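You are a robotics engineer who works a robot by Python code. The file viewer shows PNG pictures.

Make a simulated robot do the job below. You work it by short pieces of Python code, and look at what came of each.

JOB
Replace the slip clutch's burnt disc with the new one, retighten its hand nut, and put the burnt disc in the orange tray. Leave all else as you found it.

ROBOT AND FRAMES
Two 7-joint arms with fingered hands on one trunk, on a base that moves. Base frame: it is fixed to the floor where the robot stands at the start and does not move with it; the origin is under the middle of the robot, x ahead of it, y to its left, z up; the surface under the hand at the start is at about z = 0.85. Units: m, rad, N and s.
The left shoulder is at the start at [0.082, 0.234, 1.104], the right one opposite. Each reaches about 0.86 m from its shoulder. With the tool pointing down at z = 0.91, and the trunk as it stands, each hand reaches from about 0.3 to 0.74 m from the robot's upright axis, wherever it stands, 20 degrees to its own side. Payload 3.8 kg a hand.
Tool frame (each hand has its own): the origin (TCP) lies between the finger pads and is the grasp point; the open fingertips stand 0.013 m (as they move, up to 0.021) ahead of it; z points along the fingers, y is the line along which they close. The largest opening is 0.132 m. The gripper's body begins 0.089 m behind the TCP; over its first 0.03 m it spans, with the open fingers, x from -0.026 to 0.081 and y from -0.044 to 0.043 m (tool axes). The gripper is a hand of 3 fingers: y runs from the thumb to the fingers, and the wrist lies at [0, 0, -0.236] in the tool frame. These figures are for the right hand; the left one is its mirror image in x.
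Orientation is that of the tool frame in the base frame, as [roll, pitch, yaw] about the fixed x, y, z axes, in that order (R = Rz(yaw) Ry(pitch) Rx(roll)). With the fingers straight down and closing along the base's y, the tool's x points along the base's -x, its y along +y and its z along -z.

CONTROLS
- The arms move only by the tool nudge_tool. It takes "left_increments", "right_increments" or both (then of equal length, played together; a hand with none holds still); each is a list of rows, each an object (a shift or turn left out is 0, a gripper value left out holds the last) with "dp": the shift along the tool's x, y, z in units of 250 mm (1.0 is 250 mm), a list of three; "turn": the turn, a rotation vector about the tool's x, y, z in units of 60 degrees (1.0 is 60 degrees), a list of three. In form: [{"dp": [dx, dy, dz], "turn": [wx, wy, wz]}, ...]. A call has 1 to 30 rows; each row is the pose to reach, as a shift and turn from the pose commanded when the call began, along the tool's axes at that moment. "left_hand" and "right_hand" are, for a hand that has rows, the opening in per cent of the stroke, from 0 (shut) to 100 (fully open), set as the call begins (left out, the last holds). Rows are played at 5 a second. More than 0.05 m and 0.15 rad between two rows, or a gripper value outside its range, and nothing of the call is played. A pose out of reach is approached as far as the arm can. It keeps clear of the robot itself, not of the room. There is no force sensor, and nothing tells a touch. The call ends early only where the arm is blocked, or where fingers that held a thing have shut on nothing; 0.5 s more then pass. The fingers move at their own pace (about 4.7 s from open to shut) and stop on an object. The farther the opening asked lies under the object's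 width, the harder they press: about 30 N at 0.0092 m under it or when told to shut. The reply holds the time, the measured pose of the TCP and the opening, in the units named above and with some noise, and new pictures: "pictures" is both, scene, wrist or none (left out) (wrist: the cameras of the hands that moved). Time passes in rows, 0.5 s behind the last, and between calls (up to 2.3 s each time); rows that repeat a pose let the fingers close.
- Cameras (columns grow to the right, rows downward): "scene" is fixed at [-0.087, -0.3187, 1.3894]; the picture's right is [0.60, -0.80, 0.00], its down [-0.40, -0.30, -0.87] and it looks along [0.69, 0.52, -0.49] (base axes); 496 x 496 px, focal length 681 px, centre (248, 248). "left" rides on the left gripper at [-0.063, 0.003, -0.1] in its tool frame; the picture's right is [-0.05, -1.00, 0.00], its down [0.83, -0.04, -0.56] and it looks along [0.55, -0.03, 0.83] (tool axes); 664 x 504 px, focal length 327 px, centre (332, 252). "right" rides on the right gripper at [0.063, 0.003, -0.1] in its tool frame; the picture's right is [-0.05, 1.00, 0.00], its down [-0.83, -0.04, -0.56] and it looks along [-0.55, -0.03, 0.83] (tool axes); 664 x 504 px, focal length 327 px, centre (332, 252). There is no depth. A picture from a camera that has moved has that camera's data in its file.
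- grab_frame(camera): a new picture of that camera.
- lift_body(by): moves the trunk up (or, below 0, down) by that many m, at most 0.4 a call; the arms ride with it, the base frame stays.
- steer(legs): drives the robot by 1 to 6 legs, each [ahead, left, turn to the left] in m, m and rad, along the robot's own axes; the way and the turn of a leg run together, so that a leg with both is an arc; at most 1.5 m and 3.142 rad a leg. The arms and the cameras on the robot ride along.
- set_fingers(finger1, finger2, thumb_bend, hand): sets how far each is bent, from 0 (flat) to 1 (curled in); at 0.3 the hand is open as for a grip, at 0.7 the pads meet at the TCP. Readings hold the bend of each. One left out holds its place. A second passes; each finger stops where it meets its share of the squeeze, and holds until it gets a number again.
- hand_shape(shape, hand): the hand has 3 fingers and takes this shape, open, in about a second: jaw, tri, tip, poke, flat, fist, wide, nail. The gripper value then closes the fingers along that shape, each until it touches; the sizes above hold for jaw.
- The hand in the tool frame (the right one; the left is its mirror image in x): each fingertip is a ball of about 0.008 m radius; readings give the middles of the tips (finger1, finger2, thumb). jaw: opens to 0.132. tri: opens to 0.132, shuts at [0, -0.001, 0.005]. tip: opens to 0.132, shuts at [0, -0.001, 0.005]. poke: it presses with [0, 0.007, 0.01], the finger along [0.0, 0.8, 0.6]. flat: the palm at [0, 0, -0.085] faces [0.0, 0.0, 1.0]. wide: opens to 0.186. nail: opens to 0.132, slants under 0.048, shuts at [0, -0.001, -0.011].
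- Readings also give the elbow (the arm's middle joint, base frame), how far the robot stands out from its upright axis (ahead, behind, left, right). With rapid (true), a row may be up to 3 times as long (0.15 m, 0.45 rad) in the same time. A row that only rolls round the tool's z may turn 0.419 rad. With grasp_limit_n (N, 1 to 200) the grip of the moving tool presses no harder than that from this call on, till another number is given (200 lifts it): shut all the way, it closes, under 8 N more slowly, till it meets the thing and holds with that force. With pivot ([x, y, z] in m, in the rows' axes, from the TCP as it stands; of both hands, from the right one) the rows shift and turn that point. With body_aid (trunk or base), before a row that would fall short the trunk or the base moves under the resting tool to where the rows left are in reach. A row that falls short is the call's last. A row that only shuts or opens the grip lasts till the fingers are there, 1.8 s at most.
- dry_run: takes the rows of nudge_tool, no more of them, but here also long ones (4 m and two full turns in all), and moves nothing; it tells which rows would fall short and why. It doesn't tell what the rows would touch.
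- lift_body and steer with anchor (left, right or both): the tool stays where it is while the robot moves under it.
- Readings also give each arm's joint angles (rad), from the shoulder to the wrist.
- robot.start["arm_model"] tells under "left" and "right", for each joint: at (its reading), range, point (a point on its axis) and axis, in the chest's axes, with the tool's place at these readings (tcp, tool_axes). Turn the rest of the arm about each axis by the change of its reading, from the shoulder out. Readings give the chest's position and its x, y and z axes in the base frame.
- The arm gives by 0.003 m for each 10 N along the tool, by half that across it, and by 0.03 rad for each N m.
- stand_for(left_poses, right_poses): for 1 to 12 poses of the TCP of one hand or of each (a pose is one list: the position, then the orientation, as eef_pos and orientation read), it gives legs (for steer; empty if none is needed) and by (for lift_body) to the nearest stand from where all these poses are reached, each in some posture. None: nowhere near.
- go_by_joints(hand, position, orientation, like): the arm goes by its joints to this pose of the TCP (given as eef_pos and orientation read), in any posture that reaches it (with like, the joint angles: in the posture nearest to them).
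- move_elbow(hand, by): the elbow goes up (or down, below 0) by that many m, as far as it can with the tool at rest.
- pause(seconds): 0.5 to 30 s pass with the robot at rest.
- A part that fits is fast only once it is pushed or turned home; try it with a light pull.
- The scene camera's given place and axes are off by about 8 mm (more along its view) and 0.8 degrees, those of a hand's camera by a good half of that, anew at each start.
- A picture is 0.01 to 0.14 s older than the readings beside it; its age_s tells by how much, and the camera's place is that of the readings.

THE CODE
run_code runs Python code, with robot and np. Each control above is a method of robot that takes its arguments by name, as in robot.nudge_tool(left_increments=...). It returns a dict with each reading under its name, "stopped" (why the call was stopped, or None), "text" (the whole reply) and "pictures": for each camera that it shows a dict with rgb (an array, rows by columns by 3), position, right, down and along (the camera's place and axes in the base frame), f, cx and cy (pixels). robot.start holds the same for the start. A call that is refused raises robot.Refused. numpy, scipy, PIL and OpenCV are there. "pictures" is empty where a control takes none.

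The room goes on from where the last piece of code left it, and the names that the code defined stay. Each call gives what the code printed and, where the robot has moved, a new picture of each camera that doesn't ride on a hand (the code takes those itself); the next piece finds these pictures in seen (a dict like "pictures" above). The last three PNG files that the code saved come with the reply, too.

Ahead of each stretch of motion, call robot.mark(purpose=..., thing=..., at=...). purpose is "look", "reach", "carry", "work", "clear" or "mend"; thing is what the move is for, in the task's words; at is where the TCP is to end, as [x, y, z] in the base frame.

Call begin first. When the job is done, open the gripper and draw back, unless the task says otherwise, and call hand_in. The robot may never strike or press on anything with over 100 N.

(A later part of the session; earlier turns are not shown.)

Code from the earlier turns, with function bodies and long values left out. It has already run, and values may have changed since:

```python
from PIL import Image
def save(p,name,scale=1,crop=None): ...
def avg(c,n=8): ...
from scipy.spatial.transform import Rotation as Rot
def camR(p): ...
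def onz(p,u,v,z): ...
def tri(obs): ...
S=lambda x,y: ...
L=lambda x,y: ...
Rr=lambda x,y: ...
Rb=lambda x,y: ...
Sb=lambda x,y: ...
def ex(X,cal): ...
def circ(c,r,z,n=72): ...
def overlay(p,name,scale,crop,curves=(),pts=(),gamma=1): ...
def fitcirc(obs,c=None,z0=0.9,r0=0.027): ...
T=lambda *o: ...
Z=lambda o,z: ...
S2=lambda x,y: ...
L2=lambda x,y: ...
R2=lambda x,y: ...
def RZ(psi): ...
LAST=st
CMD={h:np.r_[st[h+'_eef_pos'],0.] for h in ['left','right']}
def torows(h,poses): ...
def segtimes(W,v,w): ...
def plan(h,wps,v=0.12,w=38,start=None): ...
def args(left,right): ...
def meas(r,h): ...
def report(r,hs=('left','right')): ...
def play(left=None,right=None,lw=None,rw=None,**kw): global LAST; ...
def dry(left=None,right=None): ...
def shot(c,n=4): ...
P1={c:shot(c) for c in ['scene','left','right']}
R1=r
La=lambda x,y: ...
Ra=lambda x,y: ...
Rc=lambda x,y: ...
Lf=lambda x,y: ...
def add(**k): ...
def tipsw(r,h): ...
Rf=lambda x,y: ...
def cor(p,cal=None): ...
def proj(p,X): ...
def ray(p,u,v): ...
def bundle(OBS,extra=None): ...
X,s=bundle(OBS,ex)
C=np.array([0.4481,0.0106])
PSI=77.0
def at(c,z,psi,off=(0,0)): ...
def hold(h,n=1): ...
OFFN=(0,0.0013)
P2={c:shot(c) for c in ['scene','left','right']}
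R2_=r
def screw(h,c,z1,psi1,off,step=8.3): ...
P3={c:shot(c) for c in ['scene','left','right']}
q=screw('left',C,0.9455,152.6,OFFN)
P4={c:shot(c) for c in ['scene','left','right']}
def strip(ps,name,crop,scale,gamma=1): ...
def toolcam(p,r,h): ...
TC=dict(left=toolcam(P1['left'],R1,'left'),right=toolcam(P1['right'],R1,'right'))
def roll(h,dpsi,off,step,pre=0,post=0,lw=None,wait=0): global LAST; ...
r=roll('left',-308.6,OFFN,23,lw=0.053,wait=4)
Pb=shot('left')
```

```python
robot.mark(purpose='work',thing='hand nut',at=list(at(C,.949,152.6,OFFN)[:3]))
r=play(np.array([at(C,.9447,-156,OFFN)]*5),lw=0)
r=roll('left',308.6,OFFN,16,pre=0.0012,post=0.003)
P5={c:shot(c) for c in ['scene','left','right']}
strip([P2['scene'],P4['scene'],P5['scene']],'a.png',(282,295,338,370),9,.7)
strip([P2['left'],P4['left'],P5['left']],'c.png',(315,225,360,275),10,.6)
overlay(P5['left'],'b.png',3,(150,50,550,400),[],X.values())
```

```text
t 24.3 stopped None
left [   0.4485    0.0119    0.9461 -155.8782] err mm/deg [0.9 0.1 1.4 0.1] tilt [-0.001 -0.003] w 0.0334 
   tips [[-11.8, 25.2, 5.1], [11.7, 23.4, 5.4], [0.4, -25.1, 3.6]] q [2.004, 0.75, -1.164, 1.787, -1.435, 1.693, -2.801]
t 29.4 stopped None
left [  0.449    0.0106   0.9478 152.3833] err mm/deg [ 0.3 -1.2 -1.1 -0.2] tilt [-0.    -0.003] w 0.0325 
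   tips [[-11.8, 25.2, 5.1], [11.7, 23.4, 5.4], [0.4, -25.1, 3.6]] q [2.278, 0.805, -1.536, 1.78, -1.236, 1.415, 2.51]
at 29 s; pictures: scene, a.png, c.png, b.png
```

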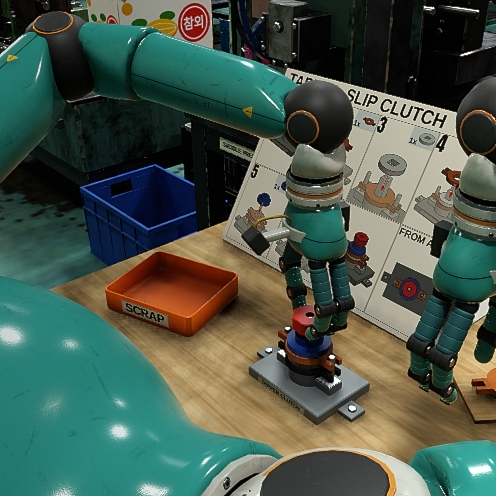

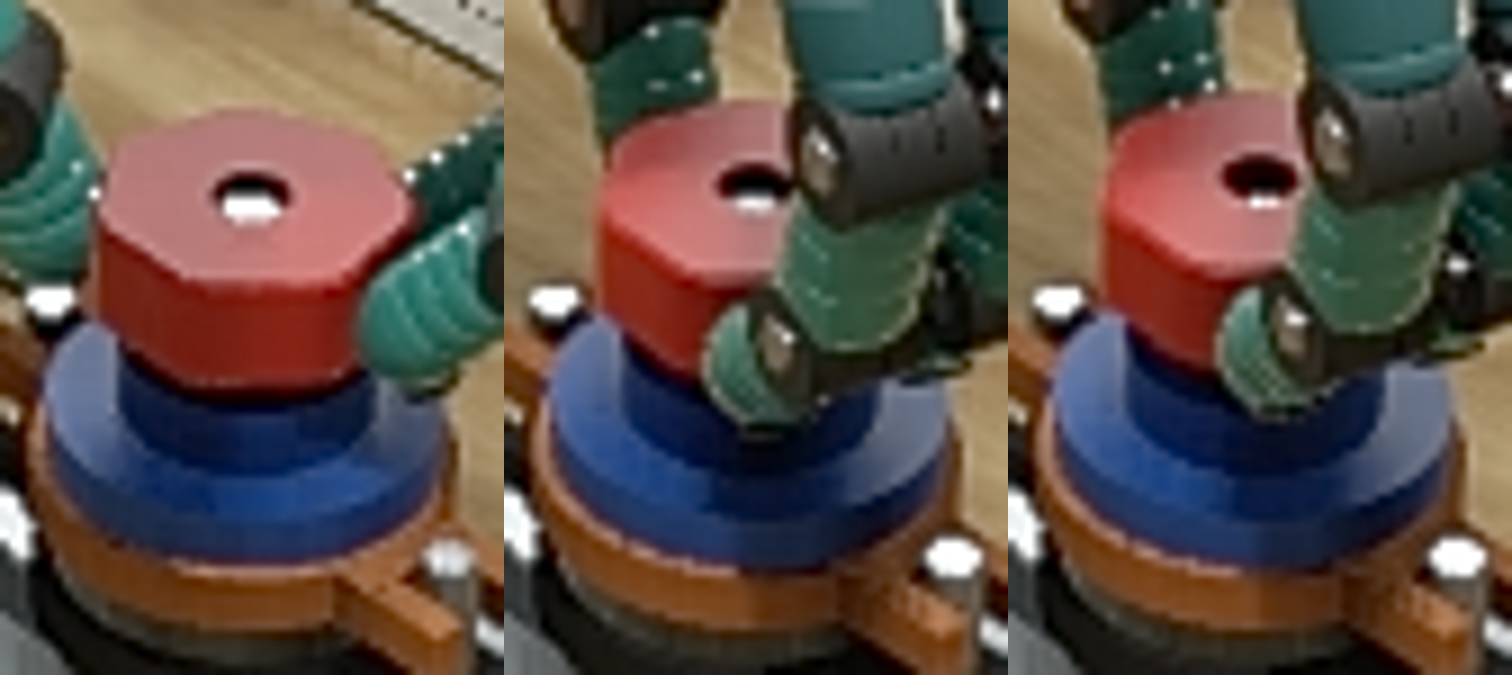

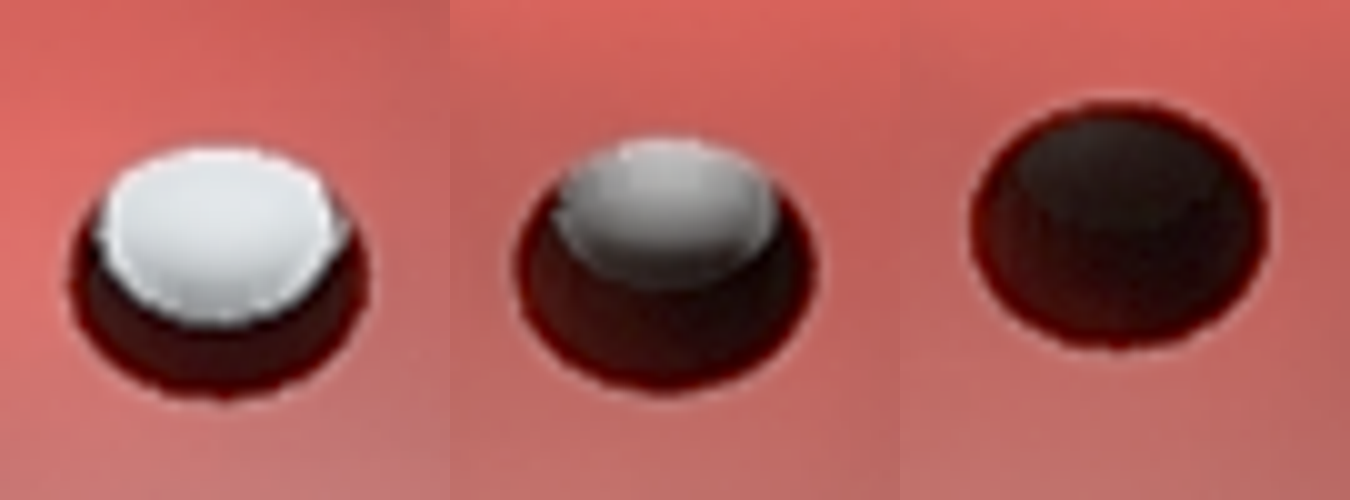

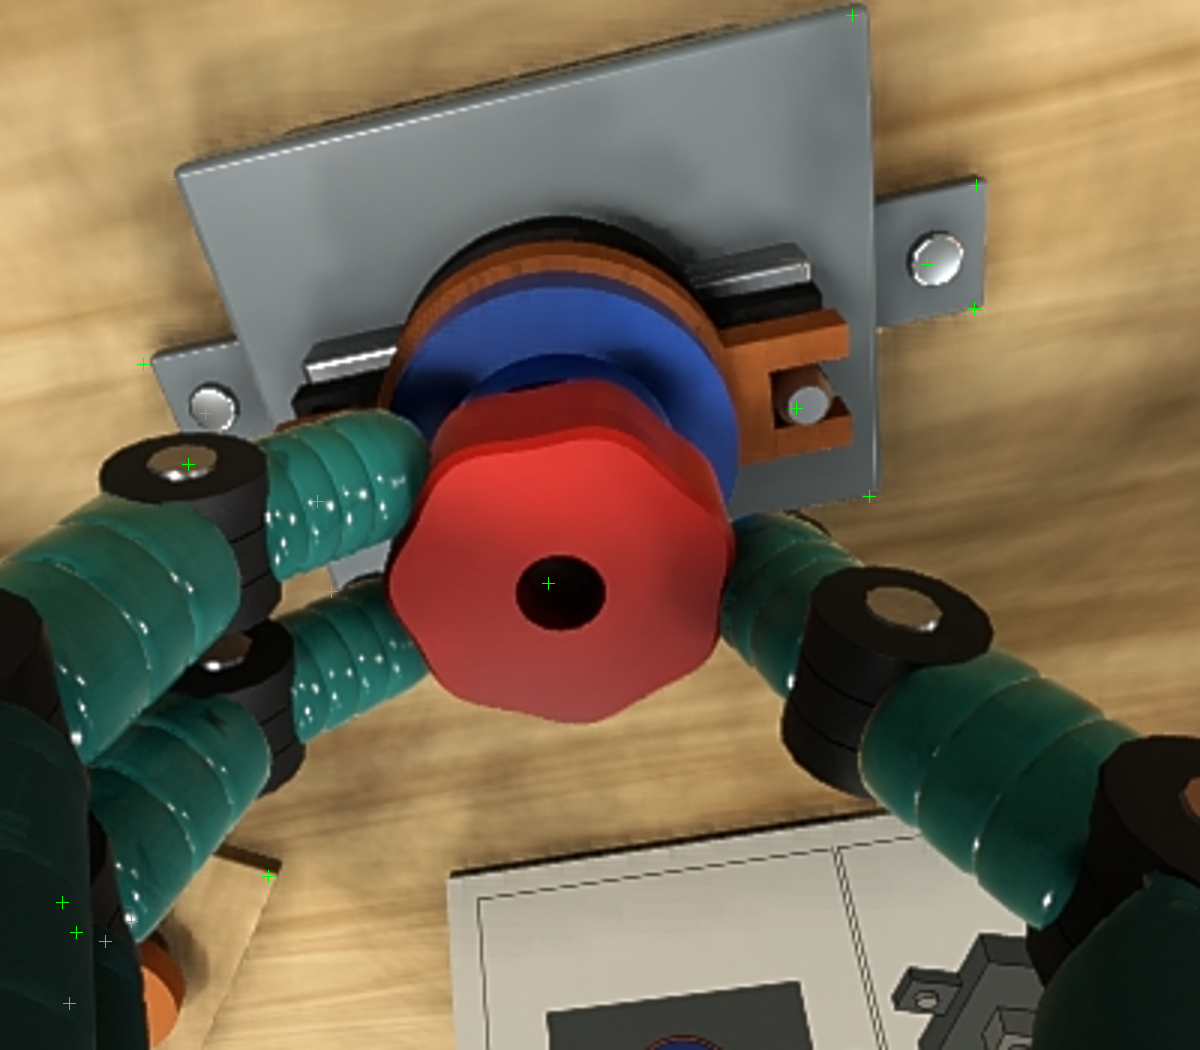

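```python
robot.mark(purpose='work',thing='hand nut',at=list(at(C,.950,152.6,OFFN)[:3]))
r=roll('left',-308.6,OFFN,23,lw=0.053,wait=3,pre=-0.0032)
Pc=shot('left');Pc['cmd']=CMD['left'].copy()
r=play(hold('left'),lw=0)
r=roll('left',308.6,OFFN,16,pre=0.0012,post=0.003)
P6={c:shot(c) for c in ['scene','left','right']}
strip([P4['scene'],P5['scene'],P6['scene']],'a.png',(282,295,338,370),9,.7)
strip([P5['left'],Pc,P6['left']],'c.png',(315,225,360,275),10,.5)
overlay(P6['left'],'b.png',3,(150,50,550,400),[],X.values())
```

```text
t 34.4 stopped None
left [   0.4482    0.0115    0.9459 -156.2798] err mm/deg [ 0.6 -0.3  0.2 -0.3] tilt [-0.003  0.002] w 0.053 
   tips [[-12.5, 34.8, 5.2], [11.6, 34.5, 4.6], [-0.6, -36.9, 4.1]] q [1.998, 0.745, -1.157, 1.784, -1.438, 1.705, -2.803]
t 35.9 stopped None
left [   0.4481    0.0126    0.9455 -155.9931] err mm/deg [ 0.5  0.8 -0.2  0. ] tilt [ 0.001 -0.   ] w 0.0328 
   tips [[-12.7, 24.9, 5.4], [12.1, 23.0, 5.6], [0.1, -24.0, 2.8]] q [1.998, 0.747, -1.157, 1.787, -1.44, 1.703, -2.8]
t 40.7 stopped None
left [  0.4497   0.0116   0.9451 152.8429] err mm/deg [ 1.  -0.2 -4.8  0.2] tilt [-0.006 -0.004] w 0.0328 
   tips [[-12.7, 24.9, 5.4], [12.1, 23.0, 5.6], [0.1, -24.0, 2.8]] q [2.293, 0.808, -1.548, 1.782, -1.223, 1.407, 2.513]
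at 41 s; pictures: scene, a.png, c.png, b.png
```

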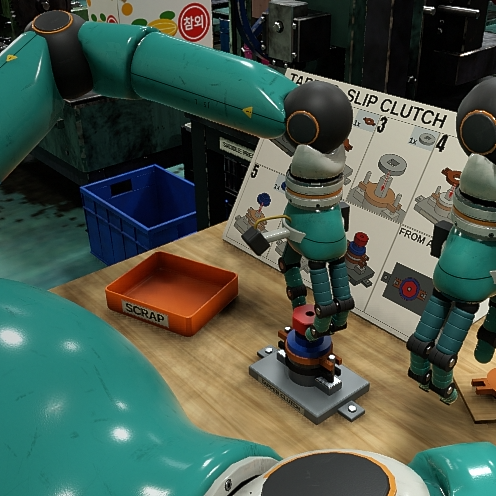

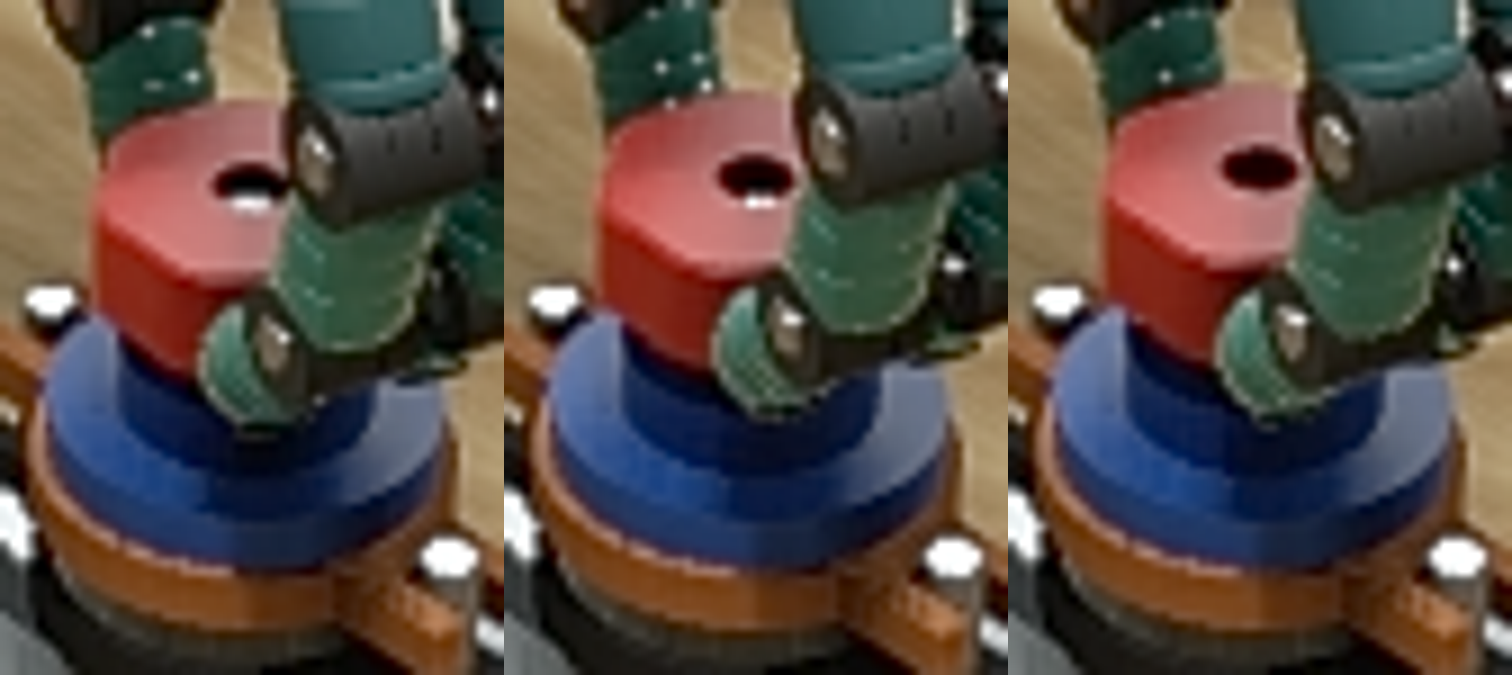

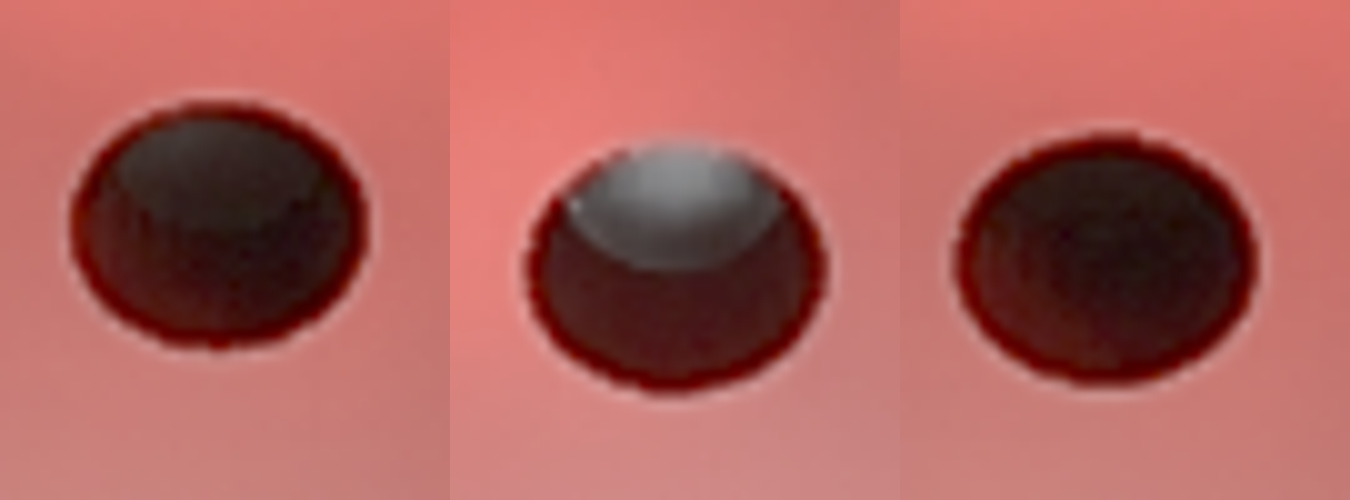

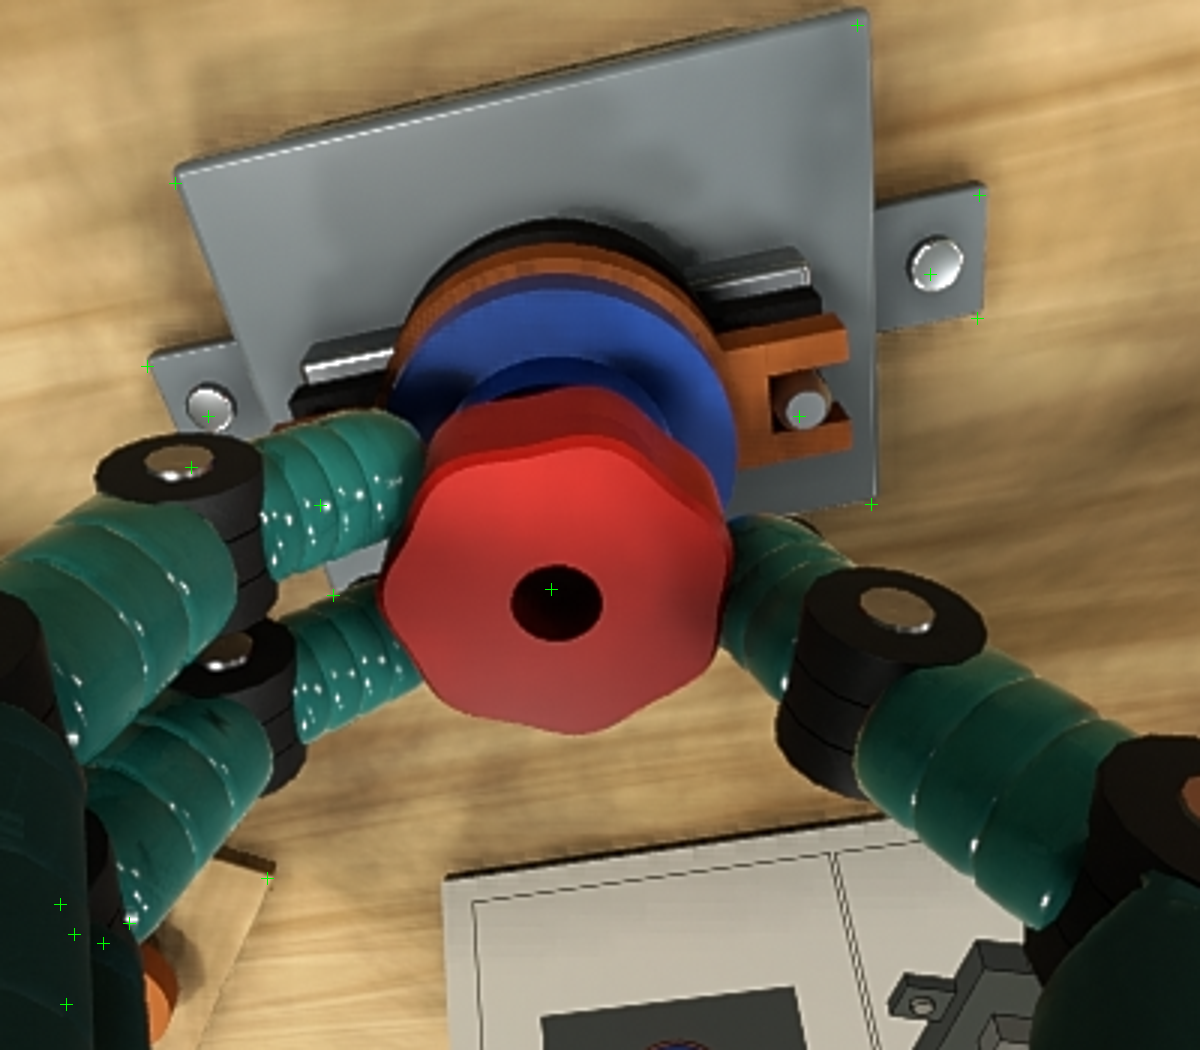

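```python
def stroke():
    global Pc
    robot.mark(purpose='work',thing='hand nut',at=list(at(C,CMD['left'][2]+.0013,152.6,OFFN)[:3]))
    r=roll('left',-308.6,OFFN,23,lw=0.053,wait=3,pre=-0.0029)
    Pc=shot('left');Pc['cmd']=CMD['left'].copy()
    r=play(hold('left'),lw=0)
    r=roll('left',308.6,OFFN,16,pre=0.0012,post=0.003)
    P={c:shot(c) for c in ['scene','left','right']};HIST.append(P)
    strip([h['scene'] for h in HIST[-3:]],'a.png',(282,290,338,365),9,.7)
    overlay(P['left'],'b.png',3,(150,50,550,400),[],X.values())
HIST=[P4,P5,P6]
stroke()
```

```text
t 45.8 stopped None
left [   0.4477    0.0113    0.9481 -156.1079] err mm/deg [ 0.1 -0.5  1.1 -0.1] tilt [ 0.003 -0.   ] w 0.0525 
   tips [[-12.2, 35.4, 5.6], [11.7, 34.0, 4.9], [0.3, -34.9, 3.3]] q [2.005, 0.745, -1.159, 1.785, -1.436, 1.702, -2.798]
t 47.4 stopped None
left [   0.4466    0.0127    0.9481 -155.8785] err mm/deg [-1.   0.9  1.1  0.1] tilt [ 0.001 -0.002] w 0.0322 
   tips [[-11.0, 23.5, 4.8], [11.6, 23.7, 4.8], [-0.7, -24.4, 3.8]] q [2.005, 0.747, -1.159, 1.787, -1.436, 1.702, -2.794]
t 52.2 stopped None
left [  0.448    0.012    0.9493 152.6715] err mm/deg [-0.7  0.2 -1.9  0.1] tilt [-0.007 -0.003] w 0.0318 
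   tips [[-11.0, 23.5, 4.8], [11.6, 23.7, 4.8], [-0.7, -24.4, 3.8]] q [2.292, 0.808, -1.536, 1.78, -1.222, 1.421, 2.51]
at 52 s; pictures: scene, a.png, b.png
```

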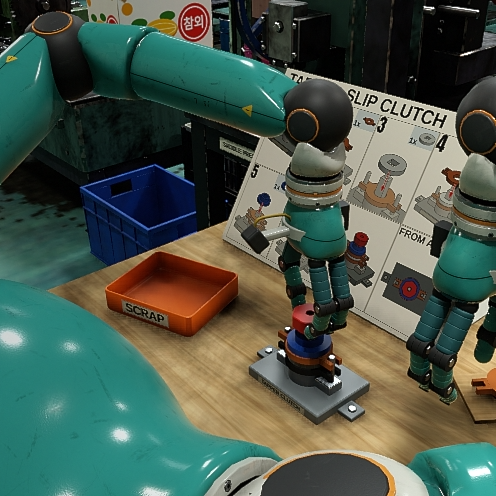

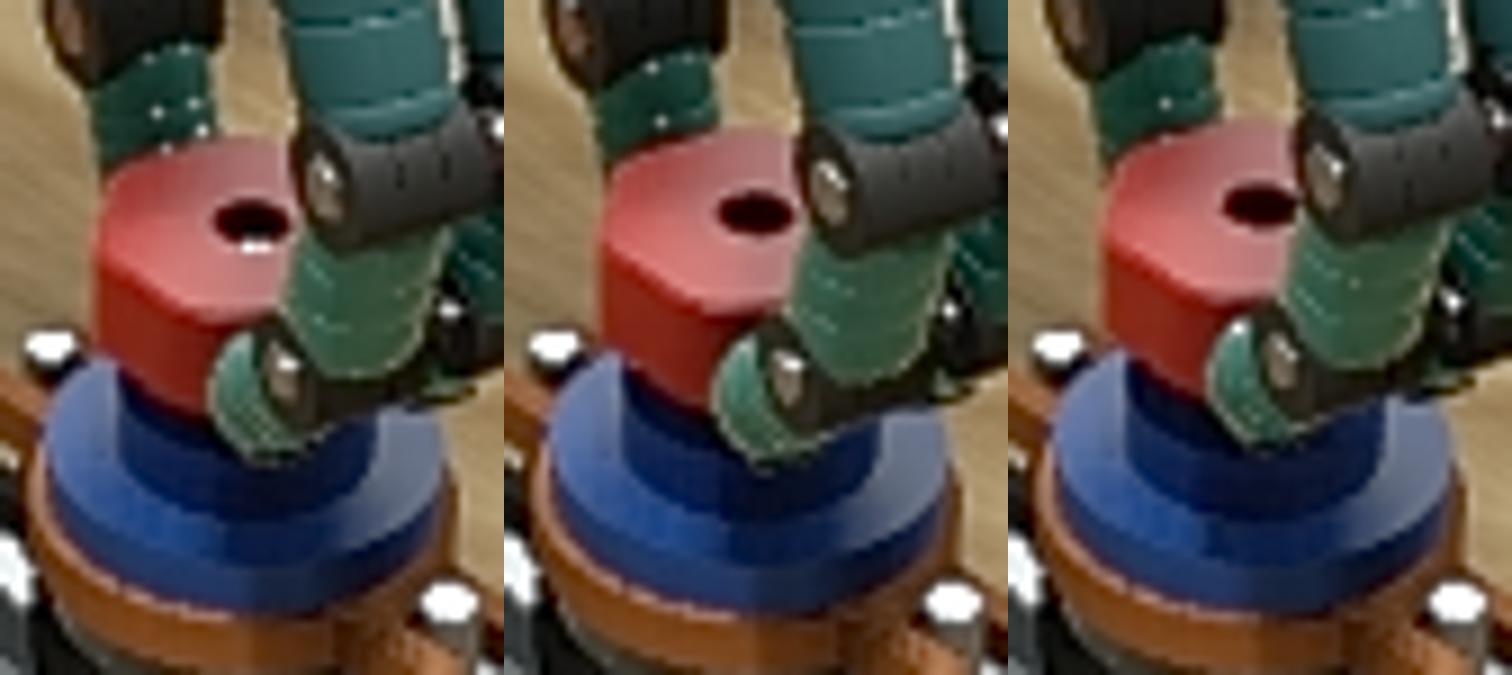

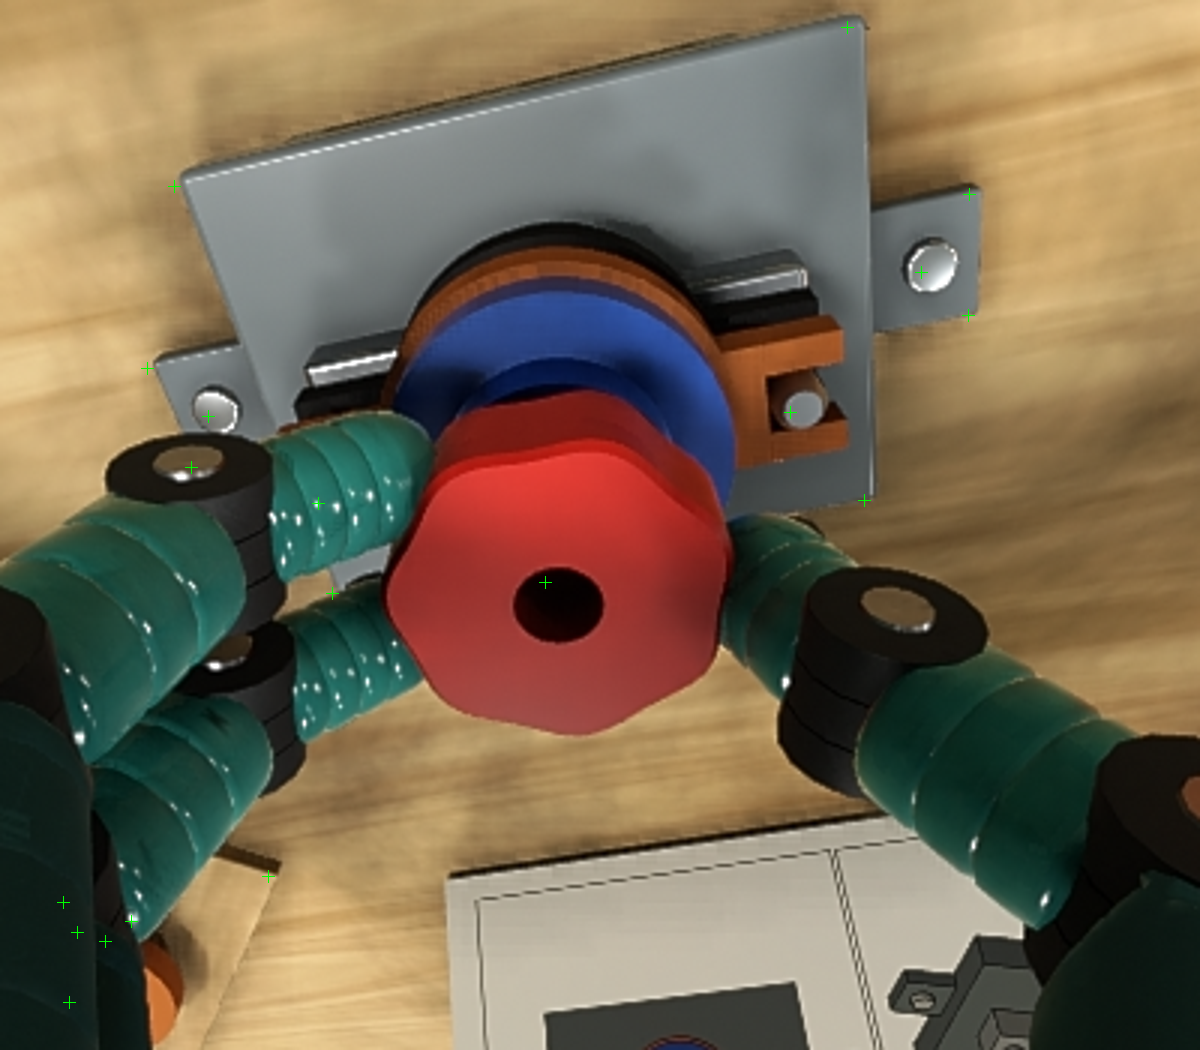

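```python
def nutz(p):
    best=None;q=cor(p);Rch=p['rgb'][:,:,0].astype(np.float32)
    from scipy.ndimage import map_coordinates
    zs=np.arange(.945,.975,.0001);sc=[]
    for z in zs:
        a=proj(q,circ(C,.004,z,24))-.5;b=proj(q,circ(C,.0068,z,24))-.5
        sc.append(map_coordinates(Rch,b[:,::-1].T,order=1).mean()-map_coordinates(Rch,a[:,::-1].T,order=1).mean())
    return zs[np.argmax(sc)].round(4)
stroke();print([nutz(h['scene']) for h in HIST])
```

```text
t 57.3 stopped None
left [   0.4491    0.0118    0.9496 -156.2223] err mm/deg [ 1.5  0.   1.3 -0.2] tilt [ 0.001 -0.   ] w 0.0514 
   tips [[-11.8, 34.2, 5.0], [11.9, 34.3, 6.3], [-0.2, -35.3, 3.6]] q [2.005, 0.747, -1.162, 1.784, -1.435, 1.7, -2.803]
t 59.3 stopped None
left [   0.449     0.0121    0.9492 -155.8785] err mm/deg [1.4 0.3 0.9 0.1] tilt [ 0.    -0.001] w 0.0342 
   tips [[-12.1, 23.7, 5.0], [12.0, 23.9, 5.3], [-0.3, -25.1, 3.2]] q [2.004, 0.749, -1.164, 1.785, -1.435, 1.698, -2.798]
t 64.3 stopped None
left [  0.4498   0.0121   0.9535 152.7274] err mm/deg [1.1 0.3 1.  0.1] tilt [0.002 0.002] w 0.0333 
   tips [[-12.1, 23.7, 5.0], [12.0, 23.9, 5.3], [-0.5, -24.4, 3.5]] q [2.302, 0.805, -1.538, 1.775, -1.22, 1.428, 2.513]
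[np.float64(0.9496), np.float64(0.9506), np.float64(0.9517), np.float64(0.9529), np.float64(0.9588)]
at 64 s; pictures: scene, a.png, b.png
```

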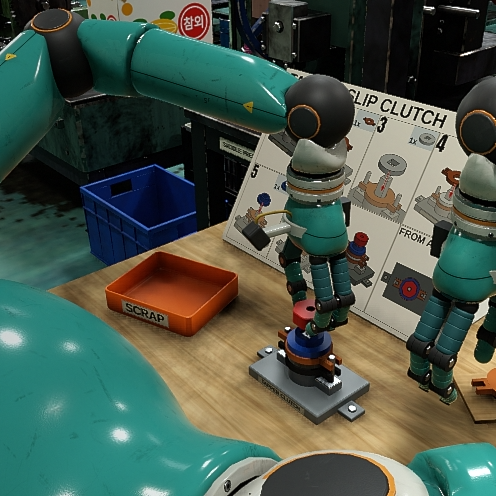

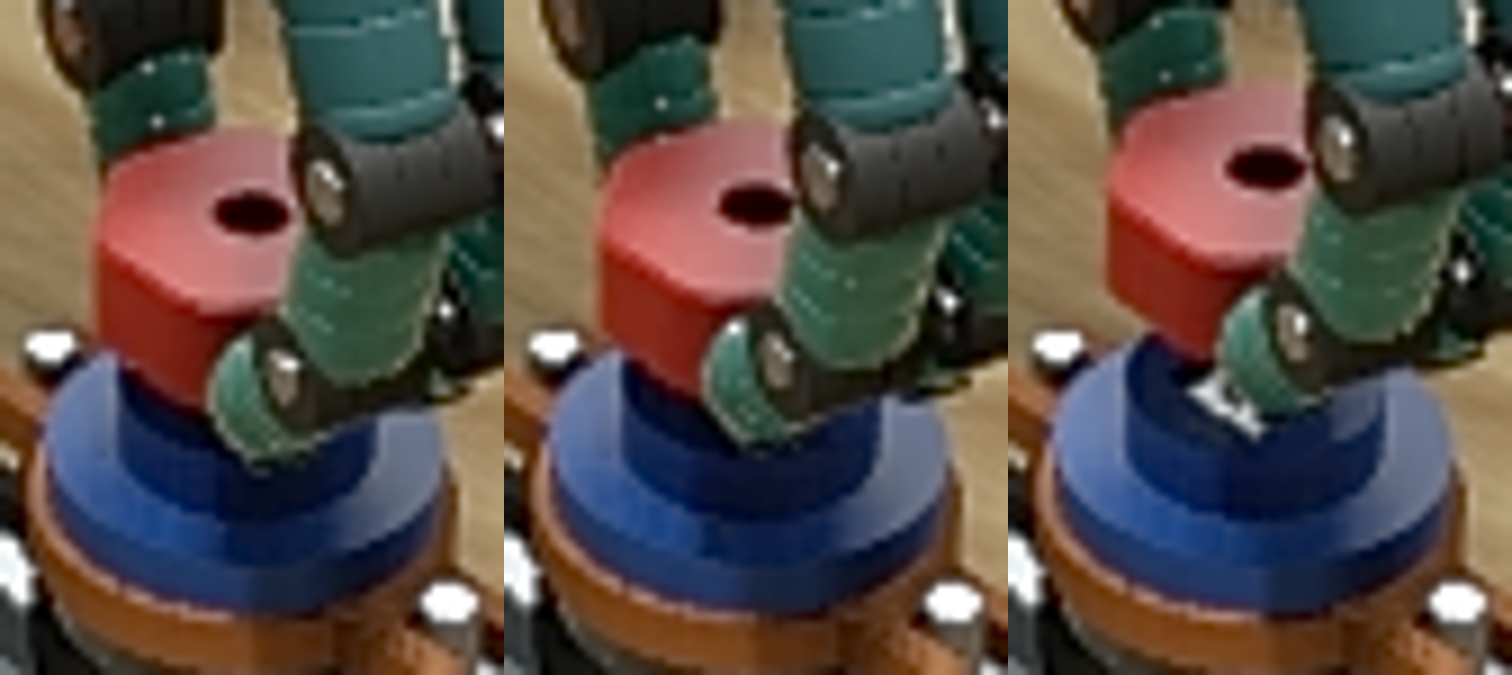

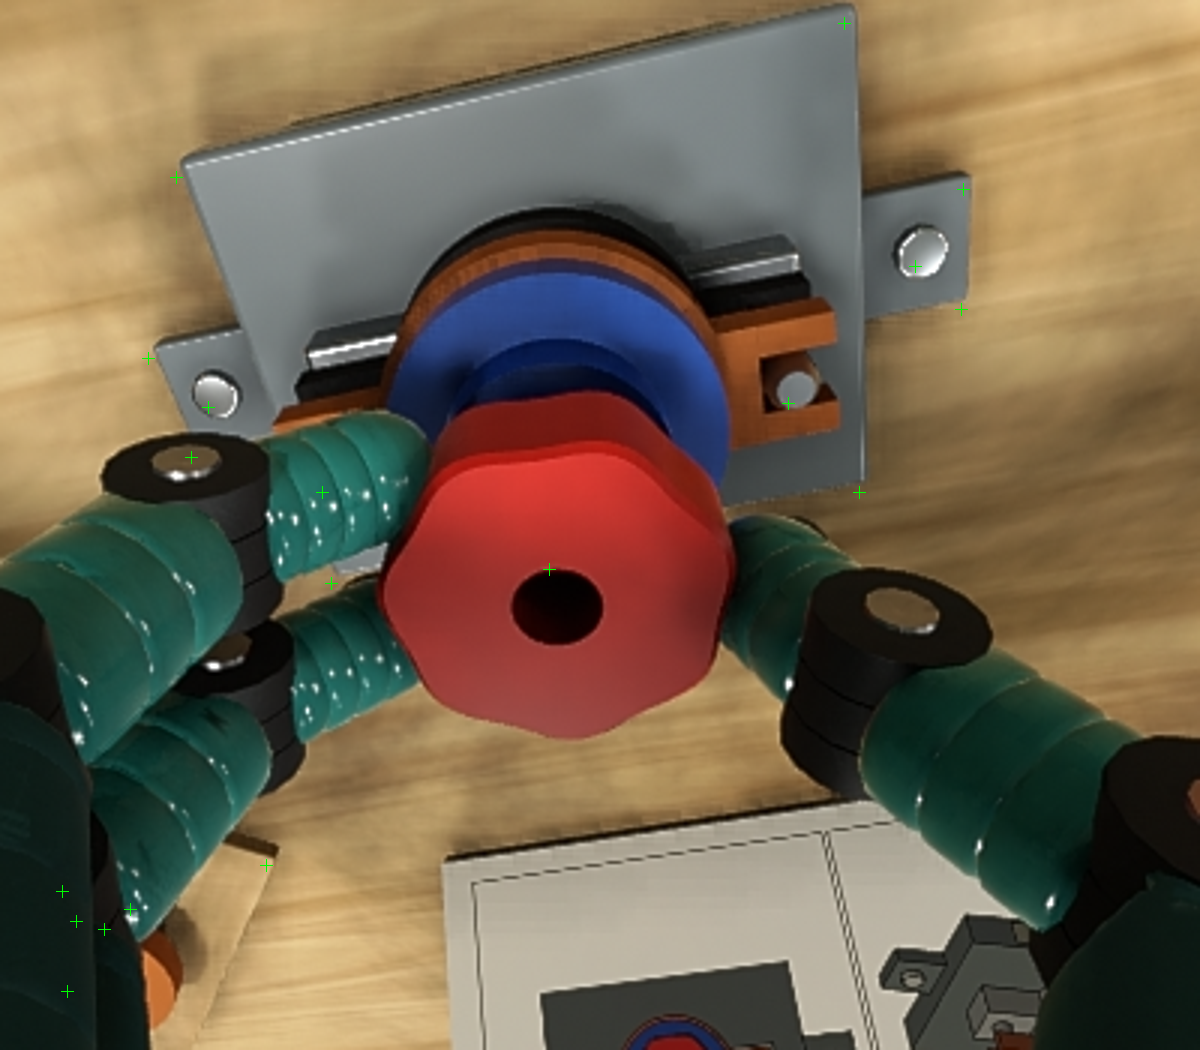

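```python
NUTFREE=(CMD['left'].copy(),HIST[-1])
SPL=np.array([0.375,0.135])
robot.mark(purpose='carry',thing='hand nut',at=list(at(SPL,.866,PSI,OFFN)[:3]))
c0=CMD['left']
q=plan('left',[[*c0[:2],0.978,152.6],[0.432,0.04,0.982,135],[0.392,0.108,0.95,97],at(SPL,.885,PSI,OFFN)],v=[.05,.1,.12,.1])
r=play(q)
P7={c:shot(c) for c in ['scene','left','right']}
overlay(P7['scene'],'a.png',10,(265,300,355,400),[],gamma=.7)
overlay(P7['left'],'b.png',2,(0,0,664,504),[])
overlay(P7['right'],'c.png',8,(300,290,400,430),[],gamma=.7)
```

```text
t 68.0 stopped None
left [ 0.3756  0.1348  0.8857 77.1539] err mm/deg [-0.7  0.1  0.7  0.2] tilt [-0.002 -0.002] w 0.0333 
   tips [[-12.1, 23.7, 5.0], [12.0, 23.9, 5.3], [-0.5, -24.4, 3.5]] q [2.056, 1.197, -1.484, 2.288, -1.428, 1.375, 1.297]
at 68 s; pictures: scene, a.png, b.png, c.png
```

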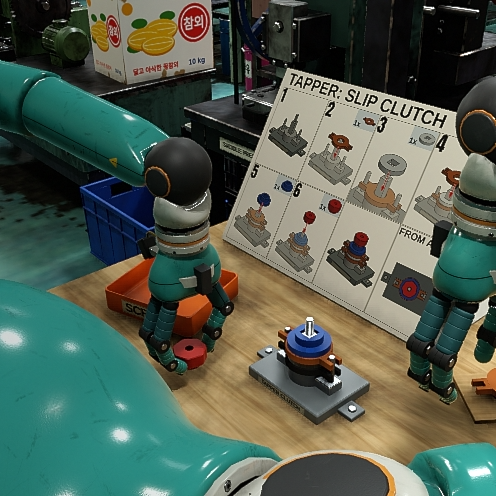

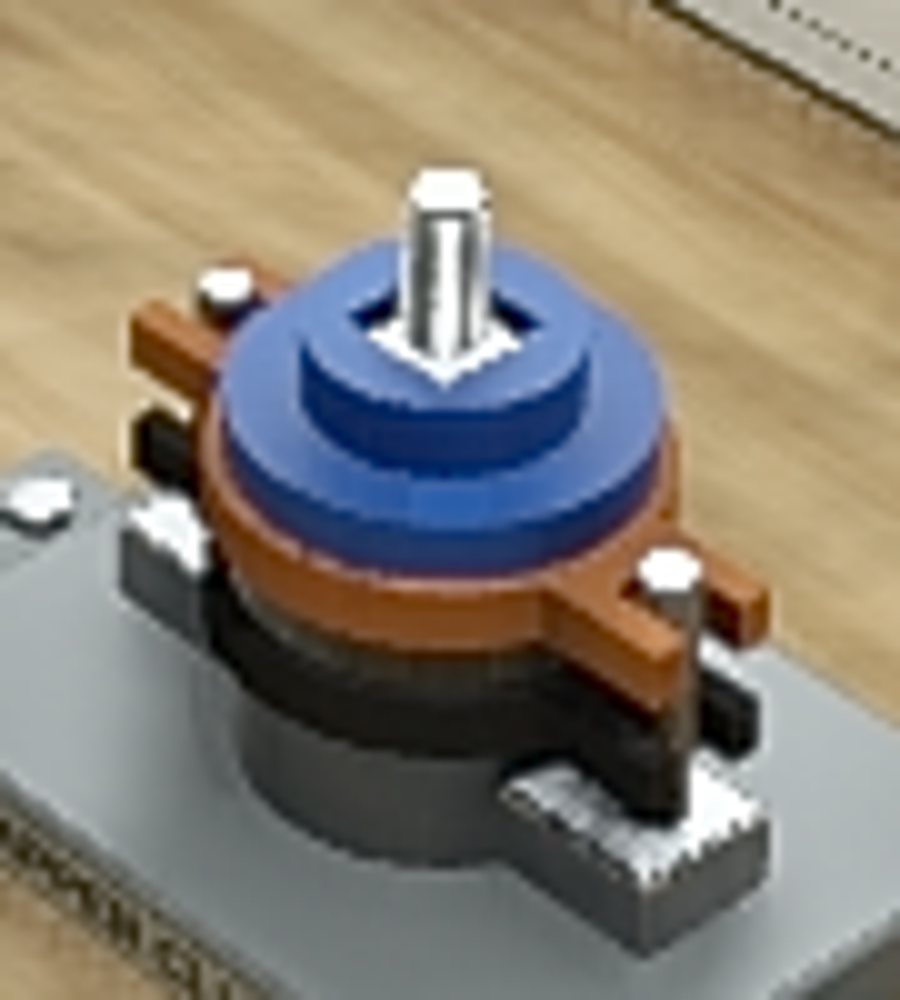

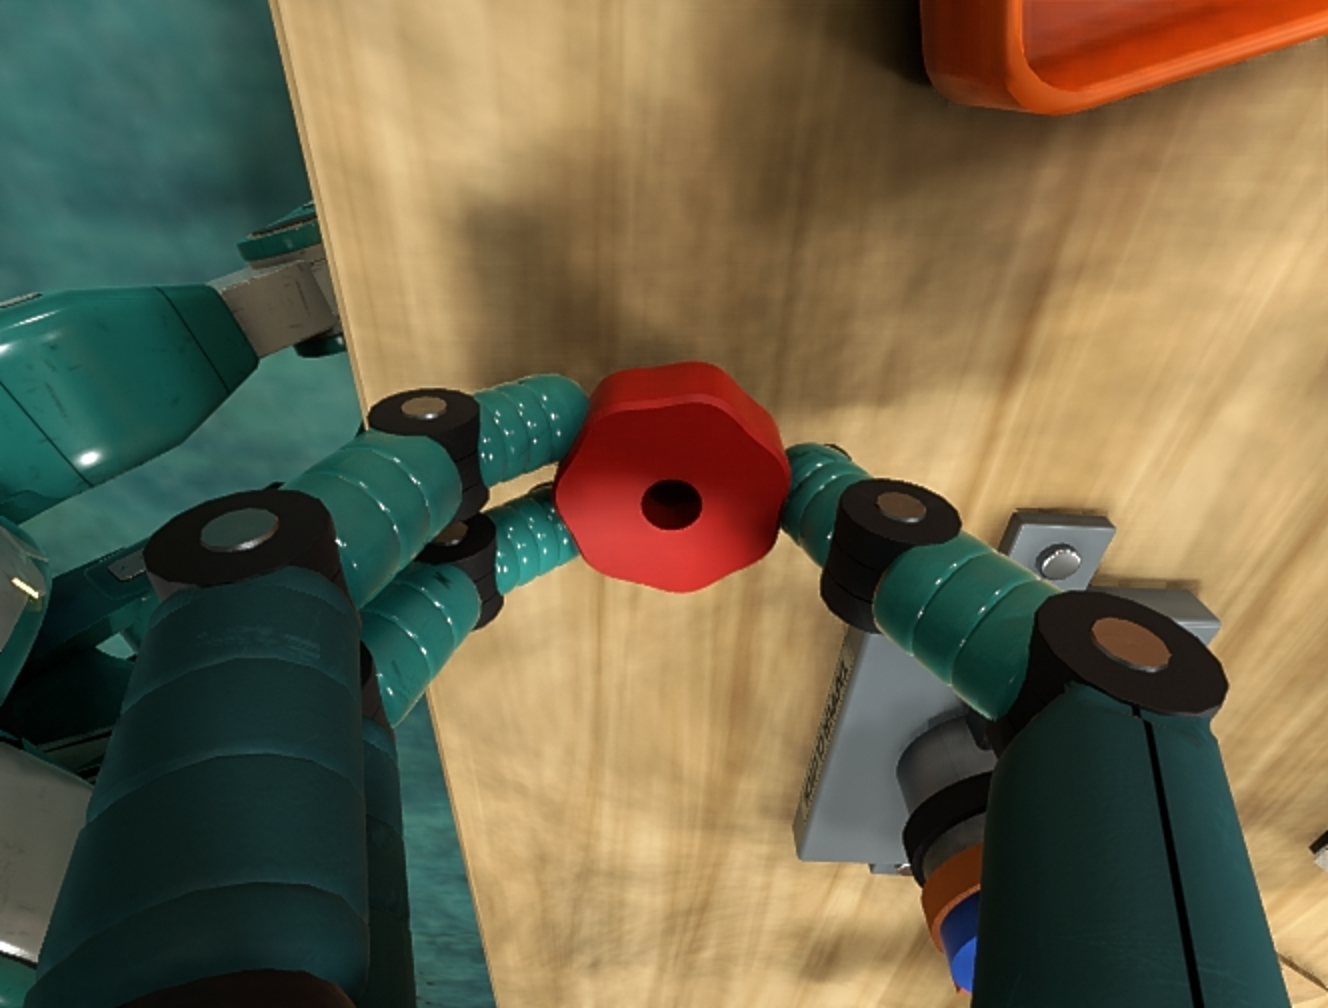

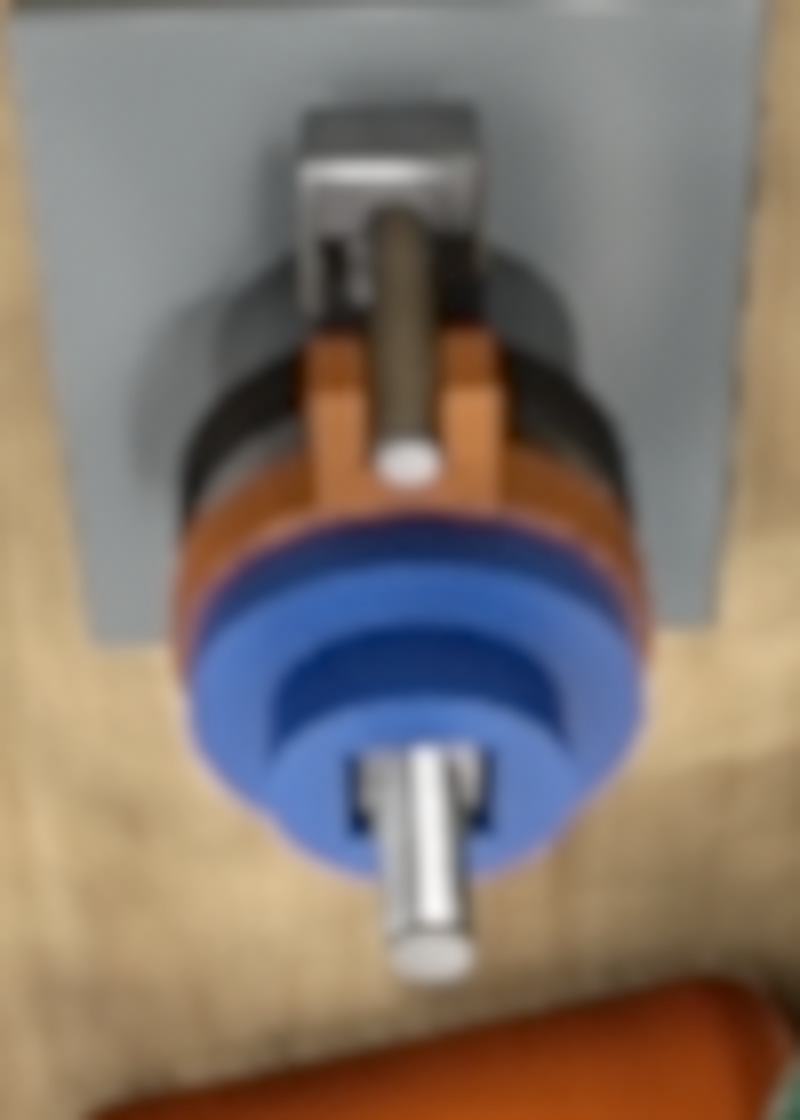

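```python
S7=lambda x,y:(P7['scene'],265+x/10,300+y/10);R7=lambda x,y:(P1['right'],300+x/8,290+y/8)
print('neck top',fitcirc([S7(445,410),S7(301,335),S7(590,335),S7(360,393),S7(530,395),R7(420,695),R7(268,790),R7(582,790),R7(480,880)],C,.925,.017))
print('neck bot',fitcirc([S7(445,478),S7(301,395),S7(587,395),S7(360,462),R7(420,625),R7(275,715)],C,.915,.017))
print('stud',T(S7(448,190),R7(432,958)))
g=at(SPL,.8672,PSI,OFFN)
robot.mark(purpose='carry',thing='hand nut',at=list(g[:3]))
r=play(plan('left',[g],v=0.03))
Pn=shot('left');NUTSET=CMD['left'].copy()
PARKL=np.array([0.405,0.165,0.97,PSI])
OFFB=(0,0.002)
g=at(C,.938,PSI,OFFB)
robot.mark(purpose='clear',thing='hand nut',at=list(PARKL[:3]))
r=play(np.vstack([hold('left',3),plan('left',[[*CMD['left'][:2],.90,PSI],PARKL],v=[.07,.12])]),lw=0.072)
robot.mark(purpose='reach',thing='blue pressure plate',at=list(g[:3]))
r=play(right=plan('right',[[.443,-.015,.985,PSI],[*g[:2],.97,PSI],g],v=[.15,.1,.07]))
def shots():
    P={c:shot(c) for c in ['scene','left','right']}
    for h in CMD: P[h]['cmd']=CMD[h].copy()
    P['r']=LAST
    return P
P8=shots()
overlay(P8['scene'],'a.png',5,(160,250,390,430),[],gamma=.8)
overlay(P8['left'],'b.png',2,(0,0,664,504),[],X.values())
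overlay(P8['right'],'c.png',3,(150,20,550,400),[],X.values())
```

```text
neck top (array([0.0174, 0.9259]), array([-0. , -0.4, -0.3,  0.1, -0.3,  0.7, -0.8,  0.4,  0.4]))
neck bot (array([0.0165, 0.9156]), array([ 0.2,  0.1,  0.6,  0.5, -0.6, -0.8]))
stud (array([0.4478, 0.0104, 0.9445]), [array([0. , 0.1]), array([-0. ,  0.1])])
t 70.1 stopped None
left [ 0.3776  0.1339  0.869  77.2685] err mm/deg [ 1.3 -0.8  1.8  0.3] tilt [-0.002 -0.002] w 0.0334 
   tips [[-12.1, 23.7, 5.0], [12.0, 23.9, 5.3], [0.1, -25.4, 3.1]] q [2.021, 1.183, -1.501, 2.288, -1.48, 1.354, 1.309]
t 73.8 stopped None
left [ 0.4034  0.1659  0.971  77.2687] err mm/deg [-1.6  0.9  1.   0.3] tilt [-0.    -0.002] w 0.0712 
   tips [[-12.2, 44.1, 4.9], [12.0, 44.4, 5.0], [-0.3, -45.6, 4.1]] q [2.169, 1.314, -1.386, 2.161, -1.222, 1.531, 1.094]
t 76.7 stopped None
right [ 0.451   0.0108  0.9372 77.0972] err mm/deg [ 1.   0.6 -0.8  0.1] tilt [-0.003  0.003] w 0.0559 
   tips [[12.0, 35.5, 5.3], [-12.1, 35.4, 4.9], [0.5, -37.3, 3.4]] q [1.998, 0.679, -1.166, 1.733, 1.677, -1.696, -1.414]
at 77 s; pictures: scene, a.png, b.png, c.png
```

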